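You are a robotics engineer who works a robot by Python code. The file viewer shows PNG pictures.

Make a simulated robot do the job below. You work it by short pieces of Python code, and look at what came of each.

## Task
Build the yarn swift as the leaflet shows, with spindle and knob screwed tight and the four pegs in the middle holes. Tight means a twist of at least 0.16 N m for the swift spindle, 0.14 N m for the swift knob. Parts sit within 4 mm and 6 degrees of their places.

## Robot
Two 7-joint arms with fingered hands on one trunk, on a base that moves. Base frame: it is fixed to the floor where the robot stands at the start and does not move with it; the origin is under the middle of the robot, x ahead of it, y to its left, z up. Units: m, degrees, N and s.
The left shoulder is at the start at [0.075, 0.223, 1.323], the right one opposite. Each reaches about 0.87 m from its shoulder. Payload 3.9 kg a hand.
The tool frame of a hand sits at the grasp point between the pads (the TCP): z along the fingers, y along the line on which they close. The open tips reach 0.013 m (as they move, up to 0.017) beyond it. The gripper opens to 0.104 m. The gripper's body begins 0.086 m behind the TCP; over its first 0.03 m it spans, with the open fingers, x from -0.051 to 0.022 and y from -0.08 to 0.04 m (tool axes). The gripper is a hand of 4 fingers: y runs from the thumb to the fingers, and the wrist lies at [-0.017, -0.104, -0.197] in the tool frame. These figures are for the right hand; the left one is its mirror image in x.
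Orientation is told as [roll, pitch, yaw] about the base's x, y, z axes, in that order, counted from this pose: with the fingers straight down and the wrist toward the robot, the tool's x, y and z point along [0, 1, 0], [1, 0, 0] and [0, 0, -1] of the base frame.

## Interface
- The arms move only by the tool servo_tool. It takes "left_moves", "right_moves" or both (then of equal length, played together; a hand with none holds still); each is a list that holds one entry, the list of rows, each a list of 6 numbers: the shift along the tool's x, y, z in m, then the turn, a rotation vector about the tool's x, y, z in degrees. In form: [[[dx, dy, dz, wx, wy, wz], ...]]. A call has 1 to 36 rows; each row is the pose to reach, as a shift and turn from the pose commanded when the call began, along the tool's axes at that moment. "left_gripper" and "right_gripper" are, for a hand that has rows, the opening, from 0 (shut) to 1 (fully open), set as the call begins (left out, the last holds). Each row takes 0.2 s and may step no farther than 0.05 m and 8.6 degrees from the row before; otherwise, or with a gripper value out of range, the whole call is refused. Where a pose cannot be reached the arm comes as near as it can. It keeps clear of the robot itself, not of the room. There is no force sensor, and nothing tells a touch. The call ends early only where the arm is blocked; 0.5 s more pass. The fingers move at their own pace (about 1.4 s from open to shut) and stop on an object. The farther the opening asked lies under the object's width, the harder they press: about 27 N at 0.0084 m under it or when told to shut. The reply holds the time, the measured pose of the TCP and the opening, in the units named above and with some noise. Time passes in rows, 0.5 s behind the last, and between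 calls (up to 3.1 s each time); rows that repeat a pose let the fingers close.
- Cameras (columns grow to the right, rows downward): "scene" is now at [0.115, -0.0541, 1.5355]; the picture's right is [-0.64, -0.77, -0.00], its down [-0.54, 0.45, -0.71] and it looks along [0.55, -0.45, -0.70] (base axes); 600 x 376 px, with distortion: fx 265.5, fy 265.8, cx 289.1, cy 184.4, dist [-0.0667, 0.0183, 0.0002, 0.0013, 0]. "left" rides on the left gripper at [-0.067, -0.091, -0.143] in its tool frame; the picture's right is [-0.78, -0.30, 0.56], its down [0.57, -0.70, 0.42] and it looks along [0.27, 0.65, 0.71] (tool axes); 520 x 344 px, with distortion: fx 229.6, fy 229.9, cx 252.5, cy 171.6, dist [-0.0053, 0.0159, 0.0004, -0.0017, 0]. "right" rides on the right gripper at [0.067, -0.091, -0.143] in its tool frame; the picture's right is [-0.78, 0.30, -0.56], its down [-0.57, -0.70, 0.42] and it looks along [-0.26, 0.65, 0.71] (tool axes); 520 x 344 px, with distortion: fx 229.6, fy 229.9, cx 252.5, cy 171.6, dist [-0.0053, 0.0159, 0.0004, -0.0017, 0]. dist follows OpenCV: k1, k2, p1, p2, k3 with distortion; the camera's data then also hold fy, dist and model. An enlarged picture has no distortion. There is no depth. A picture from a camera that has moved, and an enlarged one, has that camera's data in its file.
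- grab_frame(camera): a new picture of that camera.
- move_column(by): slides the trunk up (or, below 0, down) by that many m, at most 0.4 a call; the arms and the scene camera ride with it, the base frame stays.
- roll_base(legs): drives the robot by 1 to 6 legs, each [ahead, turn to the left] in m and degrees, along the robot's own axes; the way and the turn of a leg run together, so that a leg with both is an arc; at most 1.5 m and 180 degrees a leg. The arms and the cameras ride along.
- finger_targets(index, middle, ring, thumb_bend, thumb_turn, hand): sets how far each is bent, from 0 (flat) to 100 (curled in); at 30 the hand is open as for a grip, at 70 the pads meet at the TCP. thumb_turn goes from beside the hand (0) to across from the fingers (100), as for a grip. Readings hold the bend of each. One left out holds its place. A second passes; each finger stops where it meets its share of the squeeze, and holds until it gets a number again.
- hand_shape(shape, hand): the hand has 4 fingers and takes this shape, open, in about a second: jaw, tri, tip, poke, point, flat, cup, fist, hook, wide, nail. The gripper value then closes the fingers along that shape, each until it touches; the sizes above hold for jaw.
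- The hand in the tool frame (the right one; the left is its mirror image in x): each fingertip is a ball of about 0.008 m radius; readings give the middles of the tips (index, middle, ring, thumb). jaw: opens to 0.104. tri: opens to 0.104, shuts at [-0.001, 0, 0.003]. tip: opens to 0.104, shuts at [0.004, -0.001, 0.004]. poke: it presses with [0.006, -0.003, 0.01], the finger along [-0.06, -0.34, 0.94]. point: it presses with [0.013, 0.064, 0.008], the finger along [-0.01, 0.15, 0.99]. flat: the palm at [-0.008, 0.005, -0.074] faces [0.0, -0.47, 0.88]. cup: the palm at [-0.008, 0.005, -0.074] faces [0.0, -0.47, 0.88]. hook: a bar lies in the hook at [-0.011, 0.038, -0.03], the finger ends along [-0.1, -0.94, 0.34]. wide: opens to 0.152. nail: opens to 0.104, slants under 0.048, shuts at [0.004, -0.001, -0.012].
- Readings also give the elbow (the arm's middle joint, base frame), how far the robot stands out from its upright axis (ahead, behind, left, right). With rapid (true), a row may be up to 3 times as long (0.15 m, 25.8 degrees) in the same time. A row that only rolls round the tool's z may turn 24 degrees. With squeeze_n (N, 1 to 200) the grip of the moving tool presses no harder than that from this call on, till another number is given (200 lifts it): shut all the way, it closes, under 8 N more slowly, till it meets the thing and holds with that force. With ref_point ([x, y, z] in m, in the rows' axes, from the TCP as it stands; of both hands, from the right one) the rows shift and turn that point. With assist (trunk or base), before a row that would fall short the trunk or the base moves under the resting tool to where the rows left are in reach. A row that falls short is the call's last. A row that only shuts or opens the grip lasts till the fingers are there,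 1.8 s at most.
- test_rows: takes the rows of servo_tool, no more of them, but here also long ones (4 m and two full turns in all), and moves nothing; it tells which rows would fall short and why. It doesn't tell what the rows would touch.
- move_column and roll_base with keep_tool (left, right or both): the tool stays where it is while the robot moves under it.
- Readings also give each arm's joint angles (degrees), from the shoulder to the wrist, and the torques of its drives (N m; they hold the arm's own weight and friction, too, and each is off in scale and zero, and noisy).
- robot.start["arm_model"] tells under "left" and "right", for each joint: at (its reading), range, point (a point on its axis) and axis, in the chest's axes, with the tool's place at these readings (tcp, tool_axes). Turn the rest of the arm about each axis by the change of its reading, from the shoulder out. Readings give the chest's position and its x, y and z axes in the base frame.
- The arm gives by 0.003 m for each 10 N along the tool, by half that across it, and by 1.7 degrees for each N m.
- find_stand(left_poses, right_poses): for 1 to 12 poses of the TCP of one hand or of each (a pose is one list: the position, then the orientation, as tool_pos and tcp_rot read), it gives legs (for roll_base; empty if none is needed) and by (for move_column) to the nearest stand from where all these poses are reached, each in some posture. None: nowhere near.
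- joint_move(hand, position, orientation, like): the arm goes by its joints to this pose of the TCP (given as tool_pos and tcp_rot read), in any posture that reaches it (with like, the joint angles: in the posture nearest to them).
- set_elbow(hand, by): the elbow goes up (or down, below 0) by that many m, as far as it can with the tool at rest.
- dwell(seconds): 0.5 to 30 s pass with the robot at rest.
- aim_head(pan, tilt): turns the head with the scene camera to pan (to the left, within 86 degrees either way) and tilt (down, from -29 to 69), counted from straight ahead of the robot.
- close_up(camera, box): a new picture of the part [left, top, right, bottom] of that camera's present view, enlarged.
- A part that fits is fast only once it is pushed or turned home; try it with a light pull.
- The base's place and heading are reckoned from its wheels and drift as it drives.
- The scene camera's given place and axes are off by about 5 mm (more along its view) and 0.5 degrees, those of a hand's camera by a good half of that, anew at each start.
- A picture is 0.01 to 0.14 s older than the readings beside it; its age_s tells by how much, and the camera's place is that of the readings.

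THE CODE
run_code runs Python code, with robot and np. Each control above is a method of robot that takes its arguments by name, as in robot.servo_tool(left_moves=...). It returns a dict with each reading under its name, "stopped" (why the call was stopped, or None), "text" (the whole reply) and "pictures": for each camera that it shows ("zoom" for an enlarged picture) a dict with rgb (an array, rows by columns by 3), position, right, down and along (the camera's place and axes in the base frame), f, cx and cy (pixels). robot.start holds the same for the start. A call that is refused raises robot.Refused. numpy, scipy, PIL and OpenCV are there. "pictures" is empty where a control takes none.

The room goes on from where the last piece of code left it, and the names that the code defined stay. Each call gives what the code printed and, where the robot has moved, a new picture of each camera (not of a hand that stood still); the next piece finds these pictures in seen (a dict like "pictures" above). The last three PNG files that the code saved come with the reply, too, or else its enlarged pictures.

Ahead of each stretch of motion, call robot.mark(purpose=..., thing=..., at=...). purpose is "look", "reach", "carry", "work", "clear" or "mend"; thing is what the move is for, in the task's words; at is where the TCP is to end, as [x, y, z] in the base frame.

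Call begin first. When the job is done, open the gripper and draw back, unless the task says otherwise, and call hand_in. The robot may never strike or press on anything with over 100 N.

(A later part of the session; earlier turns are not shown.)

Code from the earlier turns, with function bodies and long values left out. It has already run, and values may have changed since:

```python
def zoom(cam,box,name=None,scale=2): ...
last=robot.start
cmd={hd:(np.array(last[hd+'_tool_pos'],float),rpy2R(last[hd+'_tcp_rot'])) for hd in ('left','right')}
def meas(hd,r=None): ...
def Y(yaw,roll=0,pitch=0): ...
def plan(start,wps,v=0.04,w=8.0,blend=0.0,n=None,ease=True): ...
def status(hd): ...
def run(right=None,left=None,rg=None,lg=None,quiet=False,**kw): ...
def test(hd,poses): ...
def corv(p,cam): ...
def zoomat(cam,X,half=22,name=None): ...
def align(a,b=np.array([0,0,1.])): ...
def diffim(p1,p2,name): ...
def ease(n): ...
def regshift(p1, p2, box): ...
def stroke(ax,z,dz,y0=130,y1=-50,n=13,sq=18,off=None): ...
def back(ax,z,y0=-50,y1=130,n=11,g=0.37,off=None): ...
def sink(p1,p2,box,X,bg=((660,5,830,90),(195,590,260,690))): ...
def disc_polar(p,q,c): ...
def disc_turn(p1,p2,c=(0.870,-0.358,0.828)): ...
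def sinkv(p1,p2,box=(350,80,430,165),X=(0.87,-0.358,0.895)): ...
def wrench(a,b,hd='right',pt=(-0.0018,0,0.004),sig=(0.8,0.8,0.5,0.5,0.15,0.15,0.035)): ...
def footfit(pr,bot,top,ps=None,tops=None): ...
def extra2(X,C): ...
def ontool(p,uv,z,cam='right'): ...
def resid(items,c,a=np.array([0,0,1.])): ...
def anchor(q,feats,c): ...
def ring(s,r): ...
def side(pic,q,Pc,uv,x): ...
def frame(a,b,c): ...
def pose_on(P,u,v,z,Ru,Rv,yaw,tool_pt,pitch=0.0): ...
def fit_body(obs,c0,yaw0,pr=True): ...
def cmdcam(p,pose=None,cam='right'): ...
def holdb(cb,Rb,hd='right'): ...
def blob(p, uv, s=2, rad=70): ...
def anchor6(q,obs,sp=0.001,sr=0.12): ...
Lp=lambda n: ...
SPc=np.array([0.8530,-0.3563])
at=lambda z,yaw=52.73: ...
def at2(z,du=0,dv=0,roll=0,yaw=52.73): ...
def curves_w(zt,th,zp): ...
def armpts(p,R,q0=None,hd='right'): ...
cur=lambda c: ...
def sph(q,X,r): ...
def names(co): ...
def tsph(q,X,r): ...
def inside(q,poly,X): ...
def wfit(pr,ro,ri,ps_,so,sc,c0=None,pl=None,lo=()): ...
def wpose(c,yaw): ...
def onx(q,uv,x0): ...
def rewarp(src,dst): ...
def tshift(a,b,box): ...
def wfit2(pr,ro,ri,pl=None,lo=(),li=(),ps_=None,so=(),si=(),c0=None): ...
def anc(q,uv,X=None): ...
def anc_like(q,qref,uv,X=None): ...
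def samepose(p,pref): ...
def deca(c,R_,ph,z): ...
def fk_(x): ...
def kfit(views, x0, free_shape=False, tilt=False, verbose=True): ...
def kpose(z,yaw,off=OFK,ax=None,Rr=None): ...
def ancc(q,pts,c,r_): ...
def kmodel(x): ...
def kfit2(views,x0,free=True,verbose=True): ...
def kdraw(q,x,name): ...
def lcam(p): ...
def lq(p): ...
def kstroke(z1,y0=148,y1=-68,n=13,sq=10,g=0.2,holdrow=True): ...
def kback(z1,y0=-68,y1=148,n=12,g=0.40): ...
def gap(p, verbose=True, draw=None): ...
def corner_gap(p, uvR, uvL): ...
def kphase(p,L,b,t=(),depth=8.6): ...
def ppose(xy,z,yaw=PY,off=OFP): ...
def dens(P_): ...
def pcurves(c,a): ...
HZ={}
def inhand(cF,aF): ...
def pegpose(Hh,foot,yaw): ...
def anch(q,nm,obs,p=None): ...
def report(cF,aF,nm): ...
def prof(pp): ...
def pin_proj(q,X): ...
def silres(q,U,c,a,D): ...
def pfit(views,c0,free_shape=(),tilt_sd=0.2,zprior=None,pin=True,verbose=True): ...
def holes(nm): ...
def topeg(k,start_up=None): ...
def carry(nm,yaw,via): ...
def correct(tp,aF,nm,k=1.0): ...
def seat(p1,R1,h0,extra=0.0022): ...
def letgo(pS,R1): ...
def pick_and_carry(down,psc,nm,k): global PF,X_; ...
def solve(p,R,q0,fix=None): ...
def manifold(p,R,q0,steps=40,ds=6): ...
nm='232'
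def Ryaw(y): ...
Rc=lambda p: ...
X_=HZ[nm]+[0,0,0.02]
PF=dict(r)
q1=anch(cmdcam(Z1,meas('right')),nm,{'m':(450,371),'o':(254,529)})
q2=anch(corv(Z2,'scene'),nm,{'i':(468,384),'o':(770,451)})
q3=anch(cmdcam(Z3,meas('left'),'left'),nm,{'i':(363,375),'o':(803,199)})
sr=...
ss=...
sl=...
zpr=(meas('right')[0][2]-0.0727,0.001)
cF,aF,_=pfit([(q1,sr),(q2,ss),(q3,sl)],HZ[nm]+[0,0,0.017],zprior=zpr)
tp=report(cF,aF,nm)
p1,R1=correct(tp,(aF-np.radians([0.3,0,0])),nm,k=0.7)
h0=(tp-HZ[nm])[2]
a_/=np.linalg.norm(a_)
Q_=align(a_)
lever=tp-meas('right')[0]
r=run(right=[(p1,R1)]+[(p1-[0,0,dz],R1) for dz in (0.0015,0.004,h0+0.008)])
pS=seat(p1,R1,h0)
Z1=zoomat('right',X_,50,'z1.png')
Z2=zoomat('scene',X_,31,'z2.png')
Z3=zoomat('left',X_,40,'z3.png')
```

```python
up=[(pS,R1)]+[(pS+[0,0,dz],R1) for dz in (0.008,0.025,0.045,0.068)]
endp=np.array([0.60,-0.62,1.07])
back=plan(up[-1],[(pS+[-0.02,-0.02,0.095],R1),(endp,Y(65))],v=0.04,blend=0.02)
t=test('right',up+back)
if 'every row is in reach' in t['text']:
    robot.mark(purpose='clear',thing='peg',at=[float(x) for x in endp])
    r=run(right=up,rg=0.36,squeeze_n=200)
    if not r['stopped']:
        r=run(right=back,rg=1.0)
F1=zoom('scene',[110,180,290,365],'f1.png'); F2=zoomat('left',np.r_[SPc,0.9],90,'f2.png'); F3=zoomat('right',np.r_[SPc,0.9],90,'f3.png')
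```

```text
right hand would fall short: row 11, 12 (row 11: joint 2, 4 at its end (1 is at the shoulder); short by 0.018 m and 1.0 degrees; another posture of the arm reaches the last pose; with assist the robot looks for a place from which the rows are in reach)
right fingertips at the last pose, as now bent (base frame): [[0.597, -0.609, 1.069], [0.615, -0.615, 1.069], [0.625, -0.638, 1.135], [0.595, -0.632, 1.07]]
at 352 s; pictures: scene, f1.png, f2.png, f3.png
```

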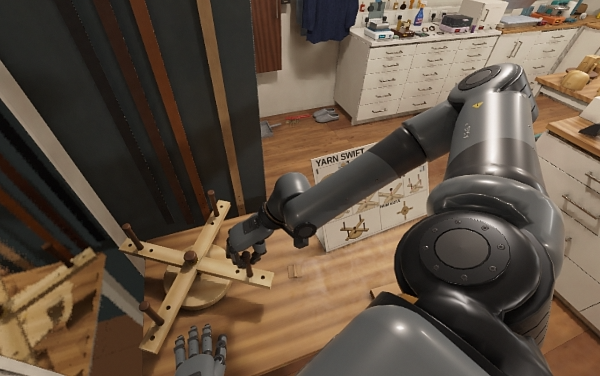

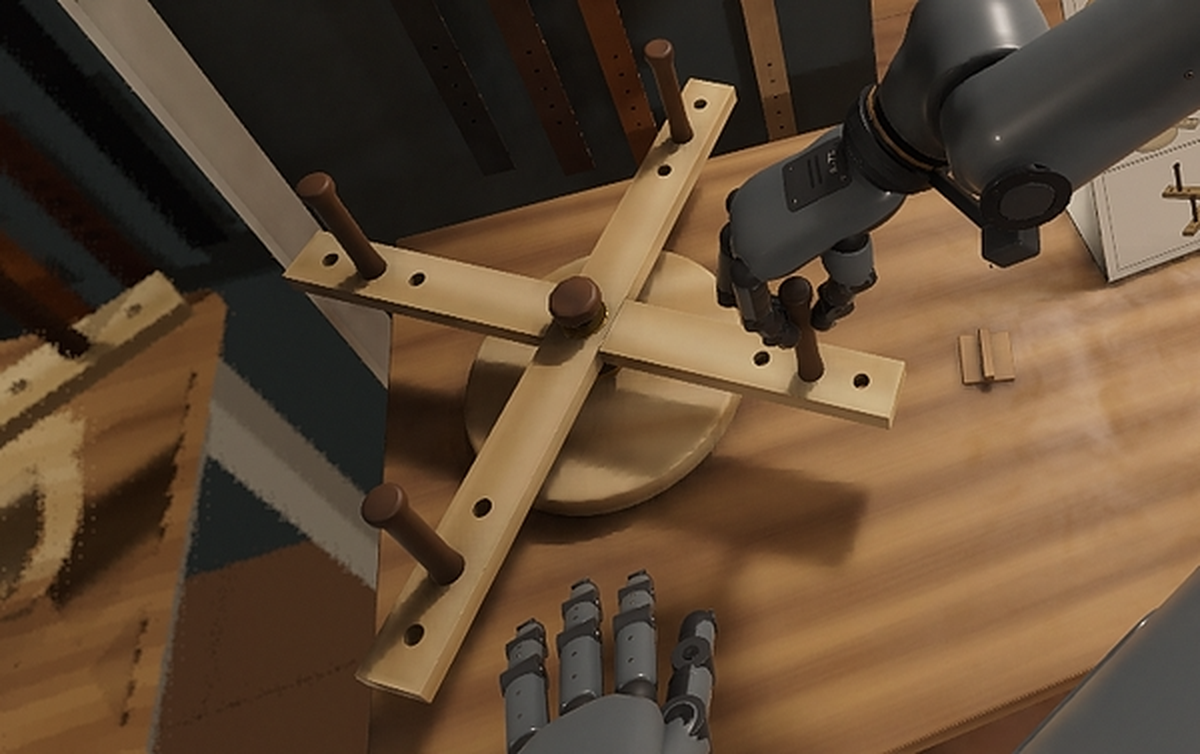

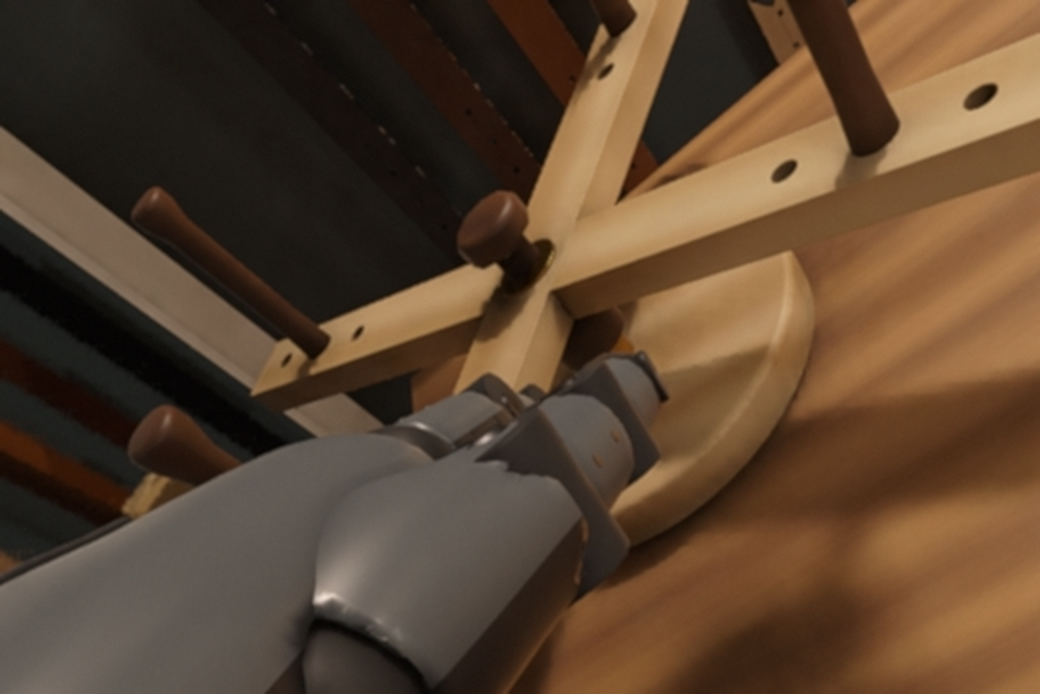

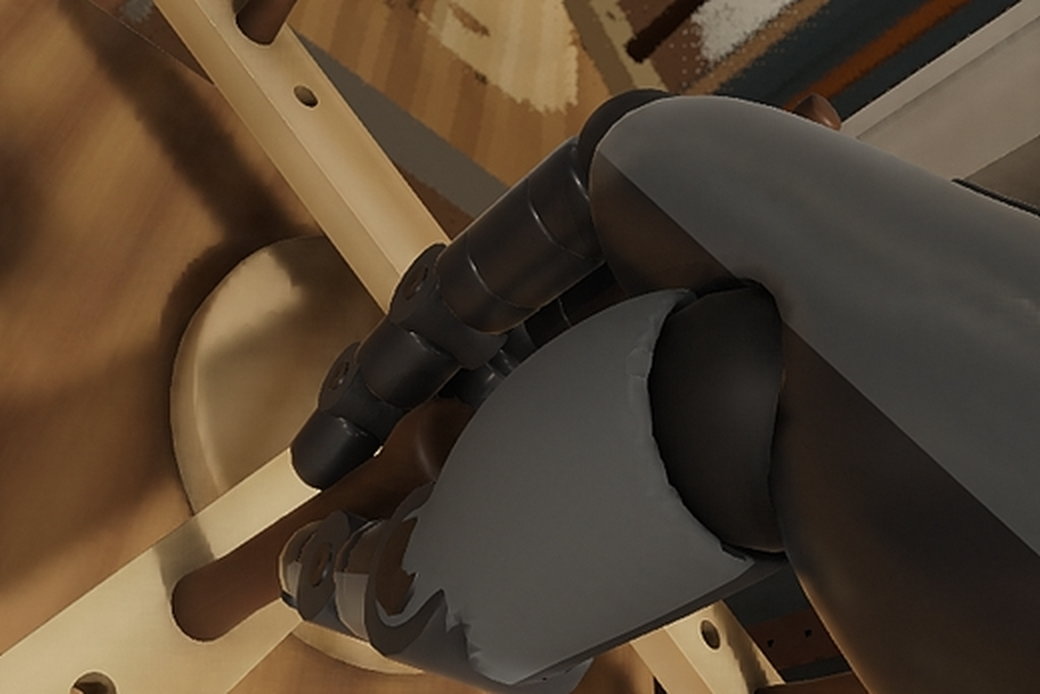

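```python
endp=np.array([0.665,-0.665,1.045])
back=plan(up[-1],[(pS+[-0.015,-0.03,0.085],R1),(endp,Y(76))],v=0.04,blend=0.02)
t=test('right',up+back)
if 'every row is in reach' in t['text']:
    robot.mark(purpose='clear',thing='peg',at=[float(x) for x in endp])
    r=run(right=up,rg=0.36,squeeze_n=200)
    if not r['stopped']:
        r=run(right=back,rg=1.0)
F1=zoom('scene',[110,180,290,365],'f1.png'); F2=zoomat('left',np.r_[SPc,0.9],90,'f2.png'); F3=zoomat('right',np.r_[SPc,0.9],90,'f3.png')
```

```text
every row is in reach
right fingertips at the last pose, as now bent (base frame): [[0.66, -0.655, 1.044], [0.679, -0.657, 1.044], [0.693, -0.678, 1.11], [0.662, -0.678, 1.045]]
right t 354.5 pos [ 0.7458 -0.4866  1.0275] rot [0.6, -4.0, 78.0] err mm [0.5 0.2 3. ] deg [ 0.22 -0.04  0.04] w 0.036 q [75.6, 98.1, -100.5, 140.0, 89.0, -20.7, -13.4] elbow [0.5666, -0.8534, 1.3982]
right t 358.3 pos [ 0.6646 -0.6645  1.049 ] rot [-0.4, -0.1, 76.0] err mm [-0.4  0.5  4. ] deg [ 0.   -0.41 -0.  ] w 0.0972 q [-54.1, 63.4, 40.4, 144.1, 100.9, -64.1, -47.1] elbow [0.33, -0.8926, 1.2691]
at 361 s; pictures: scene, right, f1.png, f2.png, f3.png
```

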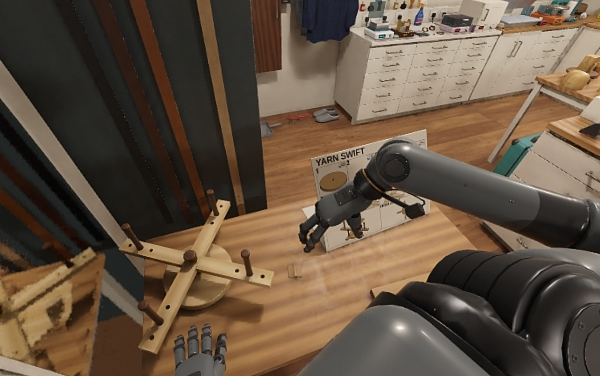

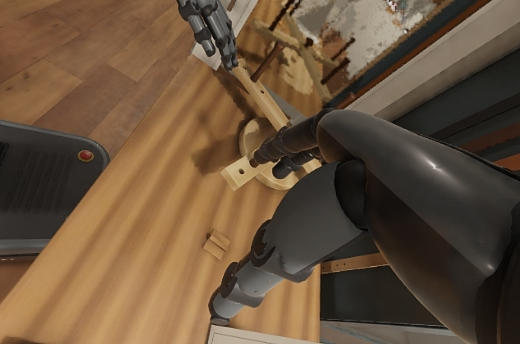

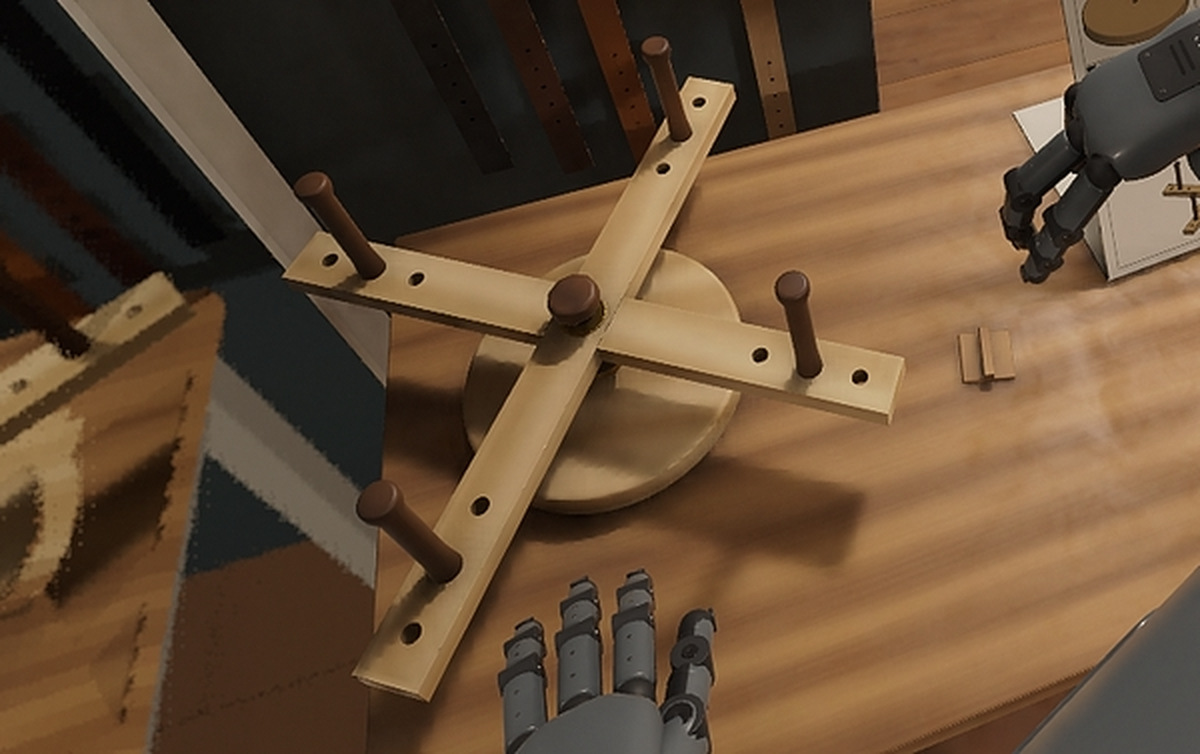

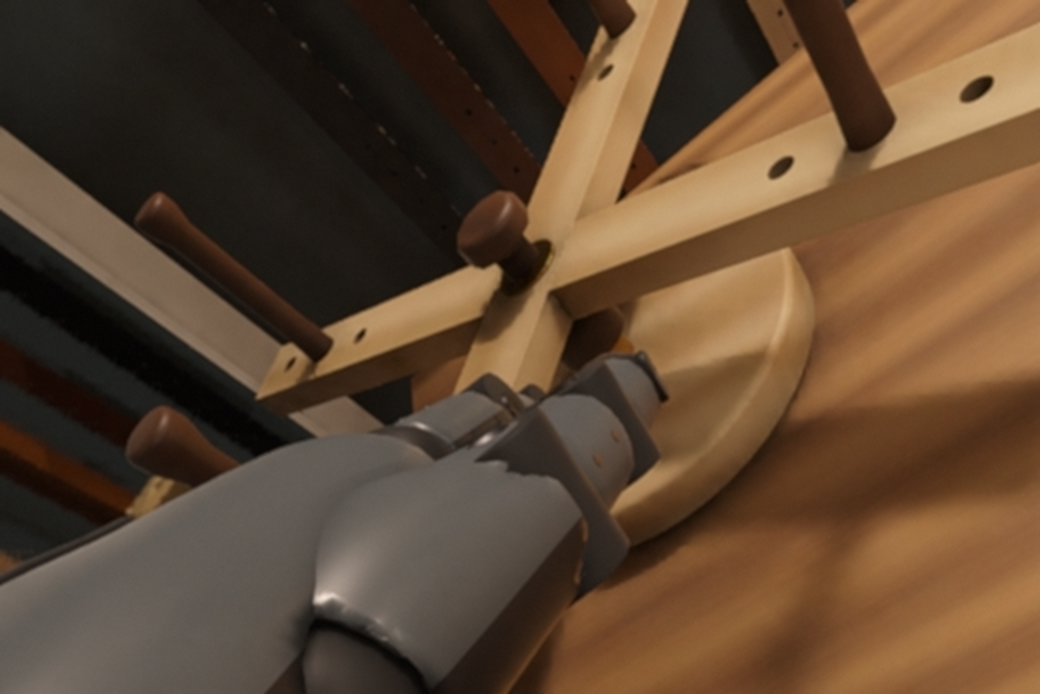

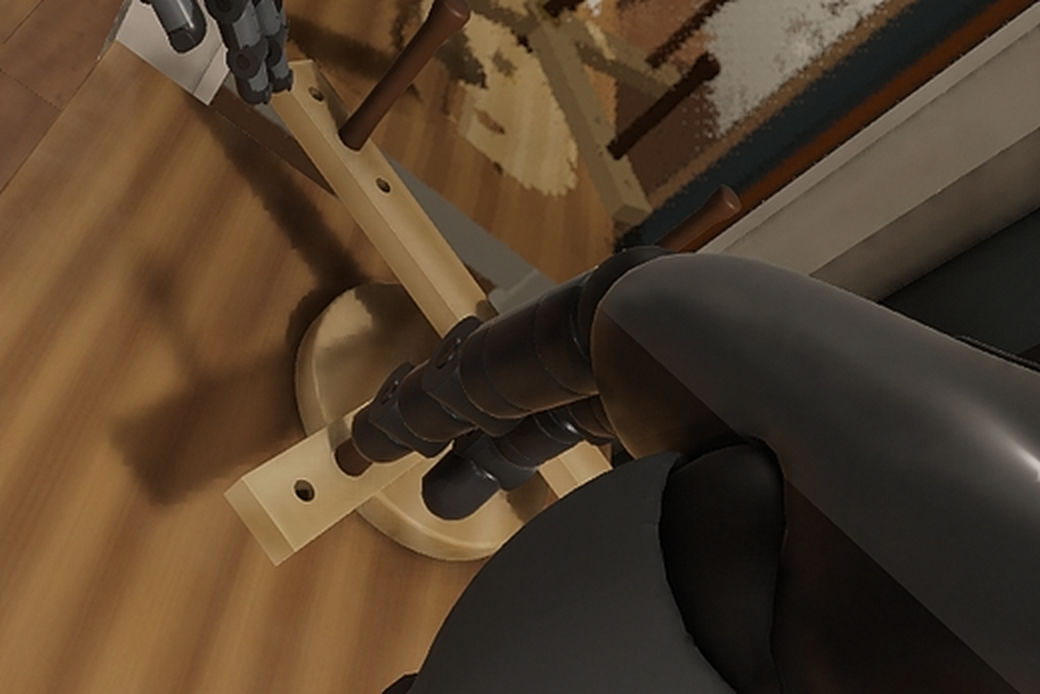

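```python
G1=zoom('scene',[300,120,440,255],'g1.png'); G2=zoomat('left',np.r_[SPc,0.885],36,'g2.png'); G3=zoomat('scene',np.r_[SPc,0.9],31,'g3.png')
status('left'); status('right'); print(last['left_fingertips'])
```

```text
left t 358.3 pos [ 0.5454 -0.3447  0.9245] rot [0.0, -0.2, 0.0] err mm [0.4 0.3 2.3] deg [ 0.  -0.2 -0. ] w 0.0962 q [-14.8, 31.2, -71.3, 133.6, -34.3, -77.6, 55.5] elbow [0.2065, -0.0823, 1.0652]
right t 358.3 pos [ 0.6646 -0.6645  1.049 ] rot [-0.4, -0.1, 76.0] err mm [-0.4  0.5  4. ] deg [ 0.   -0.41 -0.  ] w 0.0972 q [-54.1, 63.4, 40.4, 144.1, 100.9, -64.1, -47.1] elbow [0.33, -0.8926, 1.2691]
[[-0.0154, 0.095, -0.0252], [0.011, 0.1057, -0.0187], [0.0388, 0.0957, -0.0237], [-0.0412, 0.056, -0.047]]
at 364 s; pictures: g1.png, g2.png, g3.png
```

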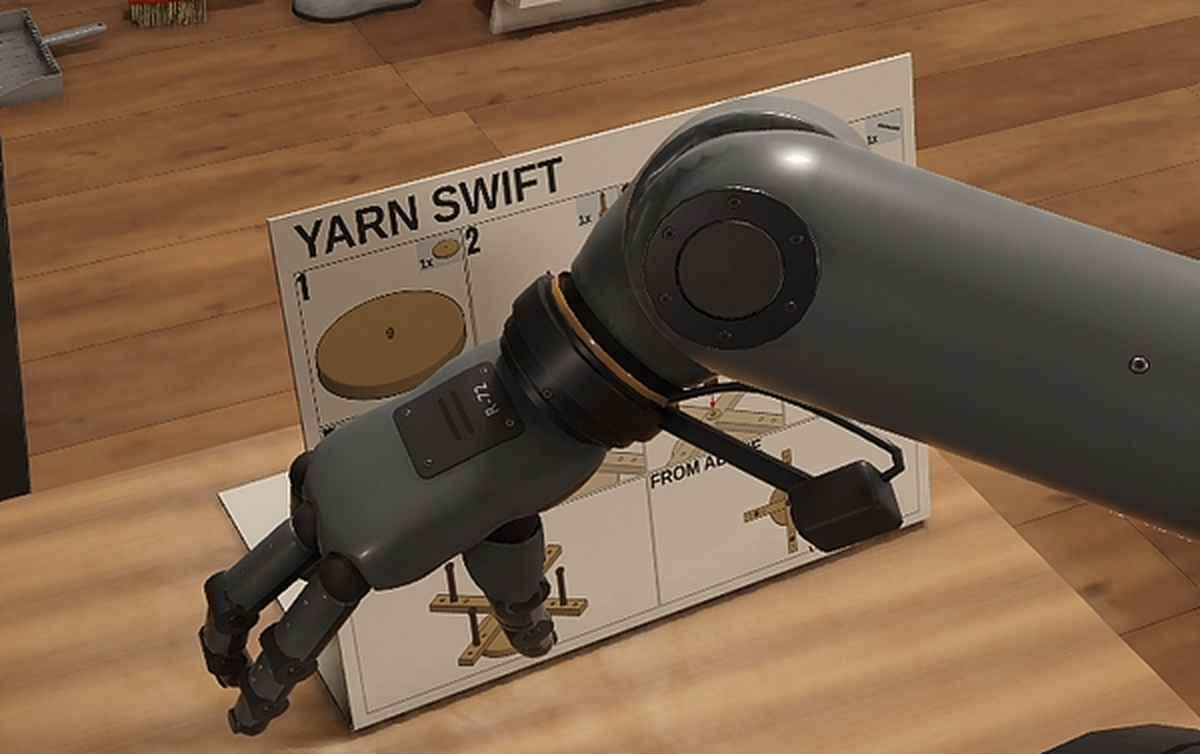

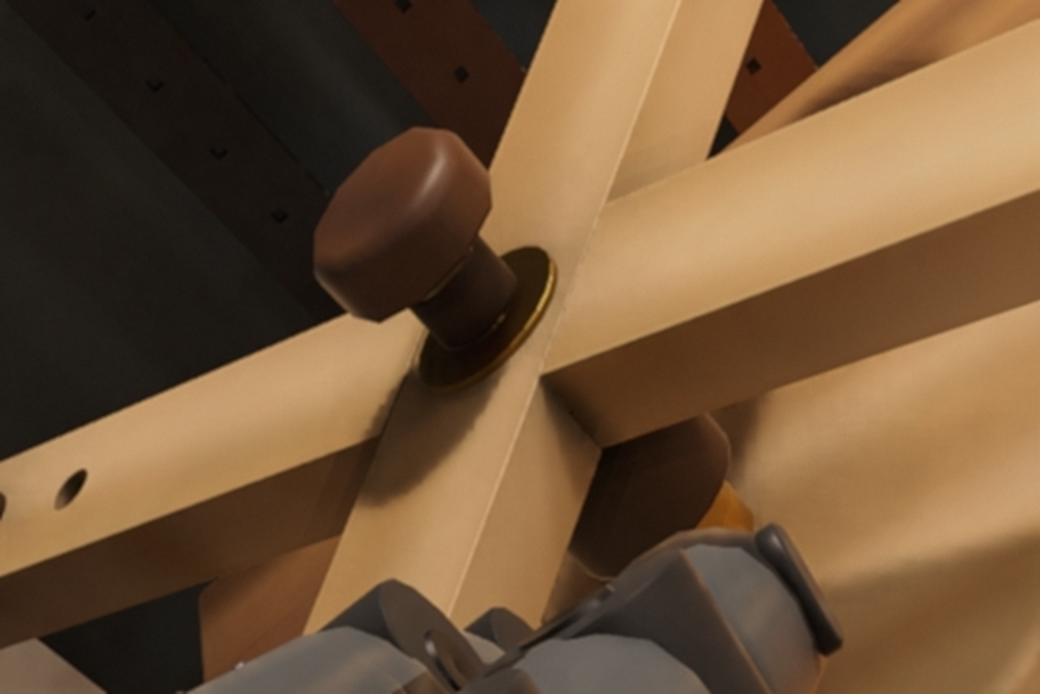

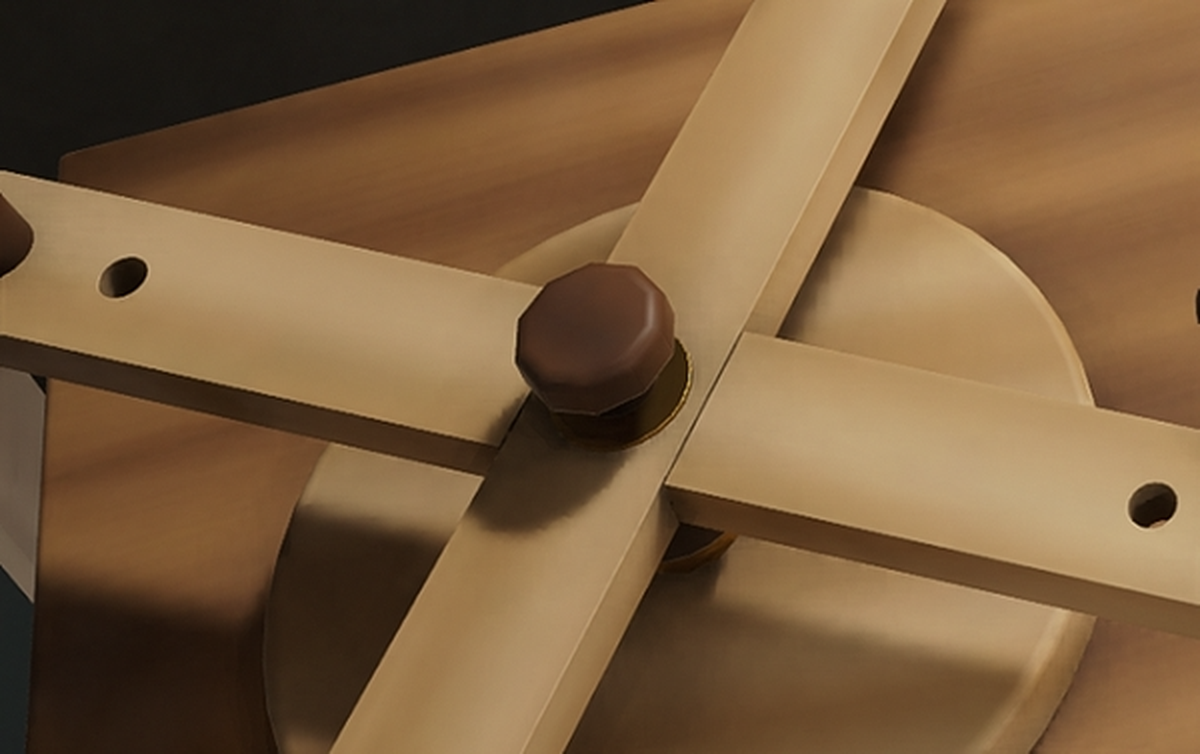

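Request:
hand_in()

```text
Handed in.
```

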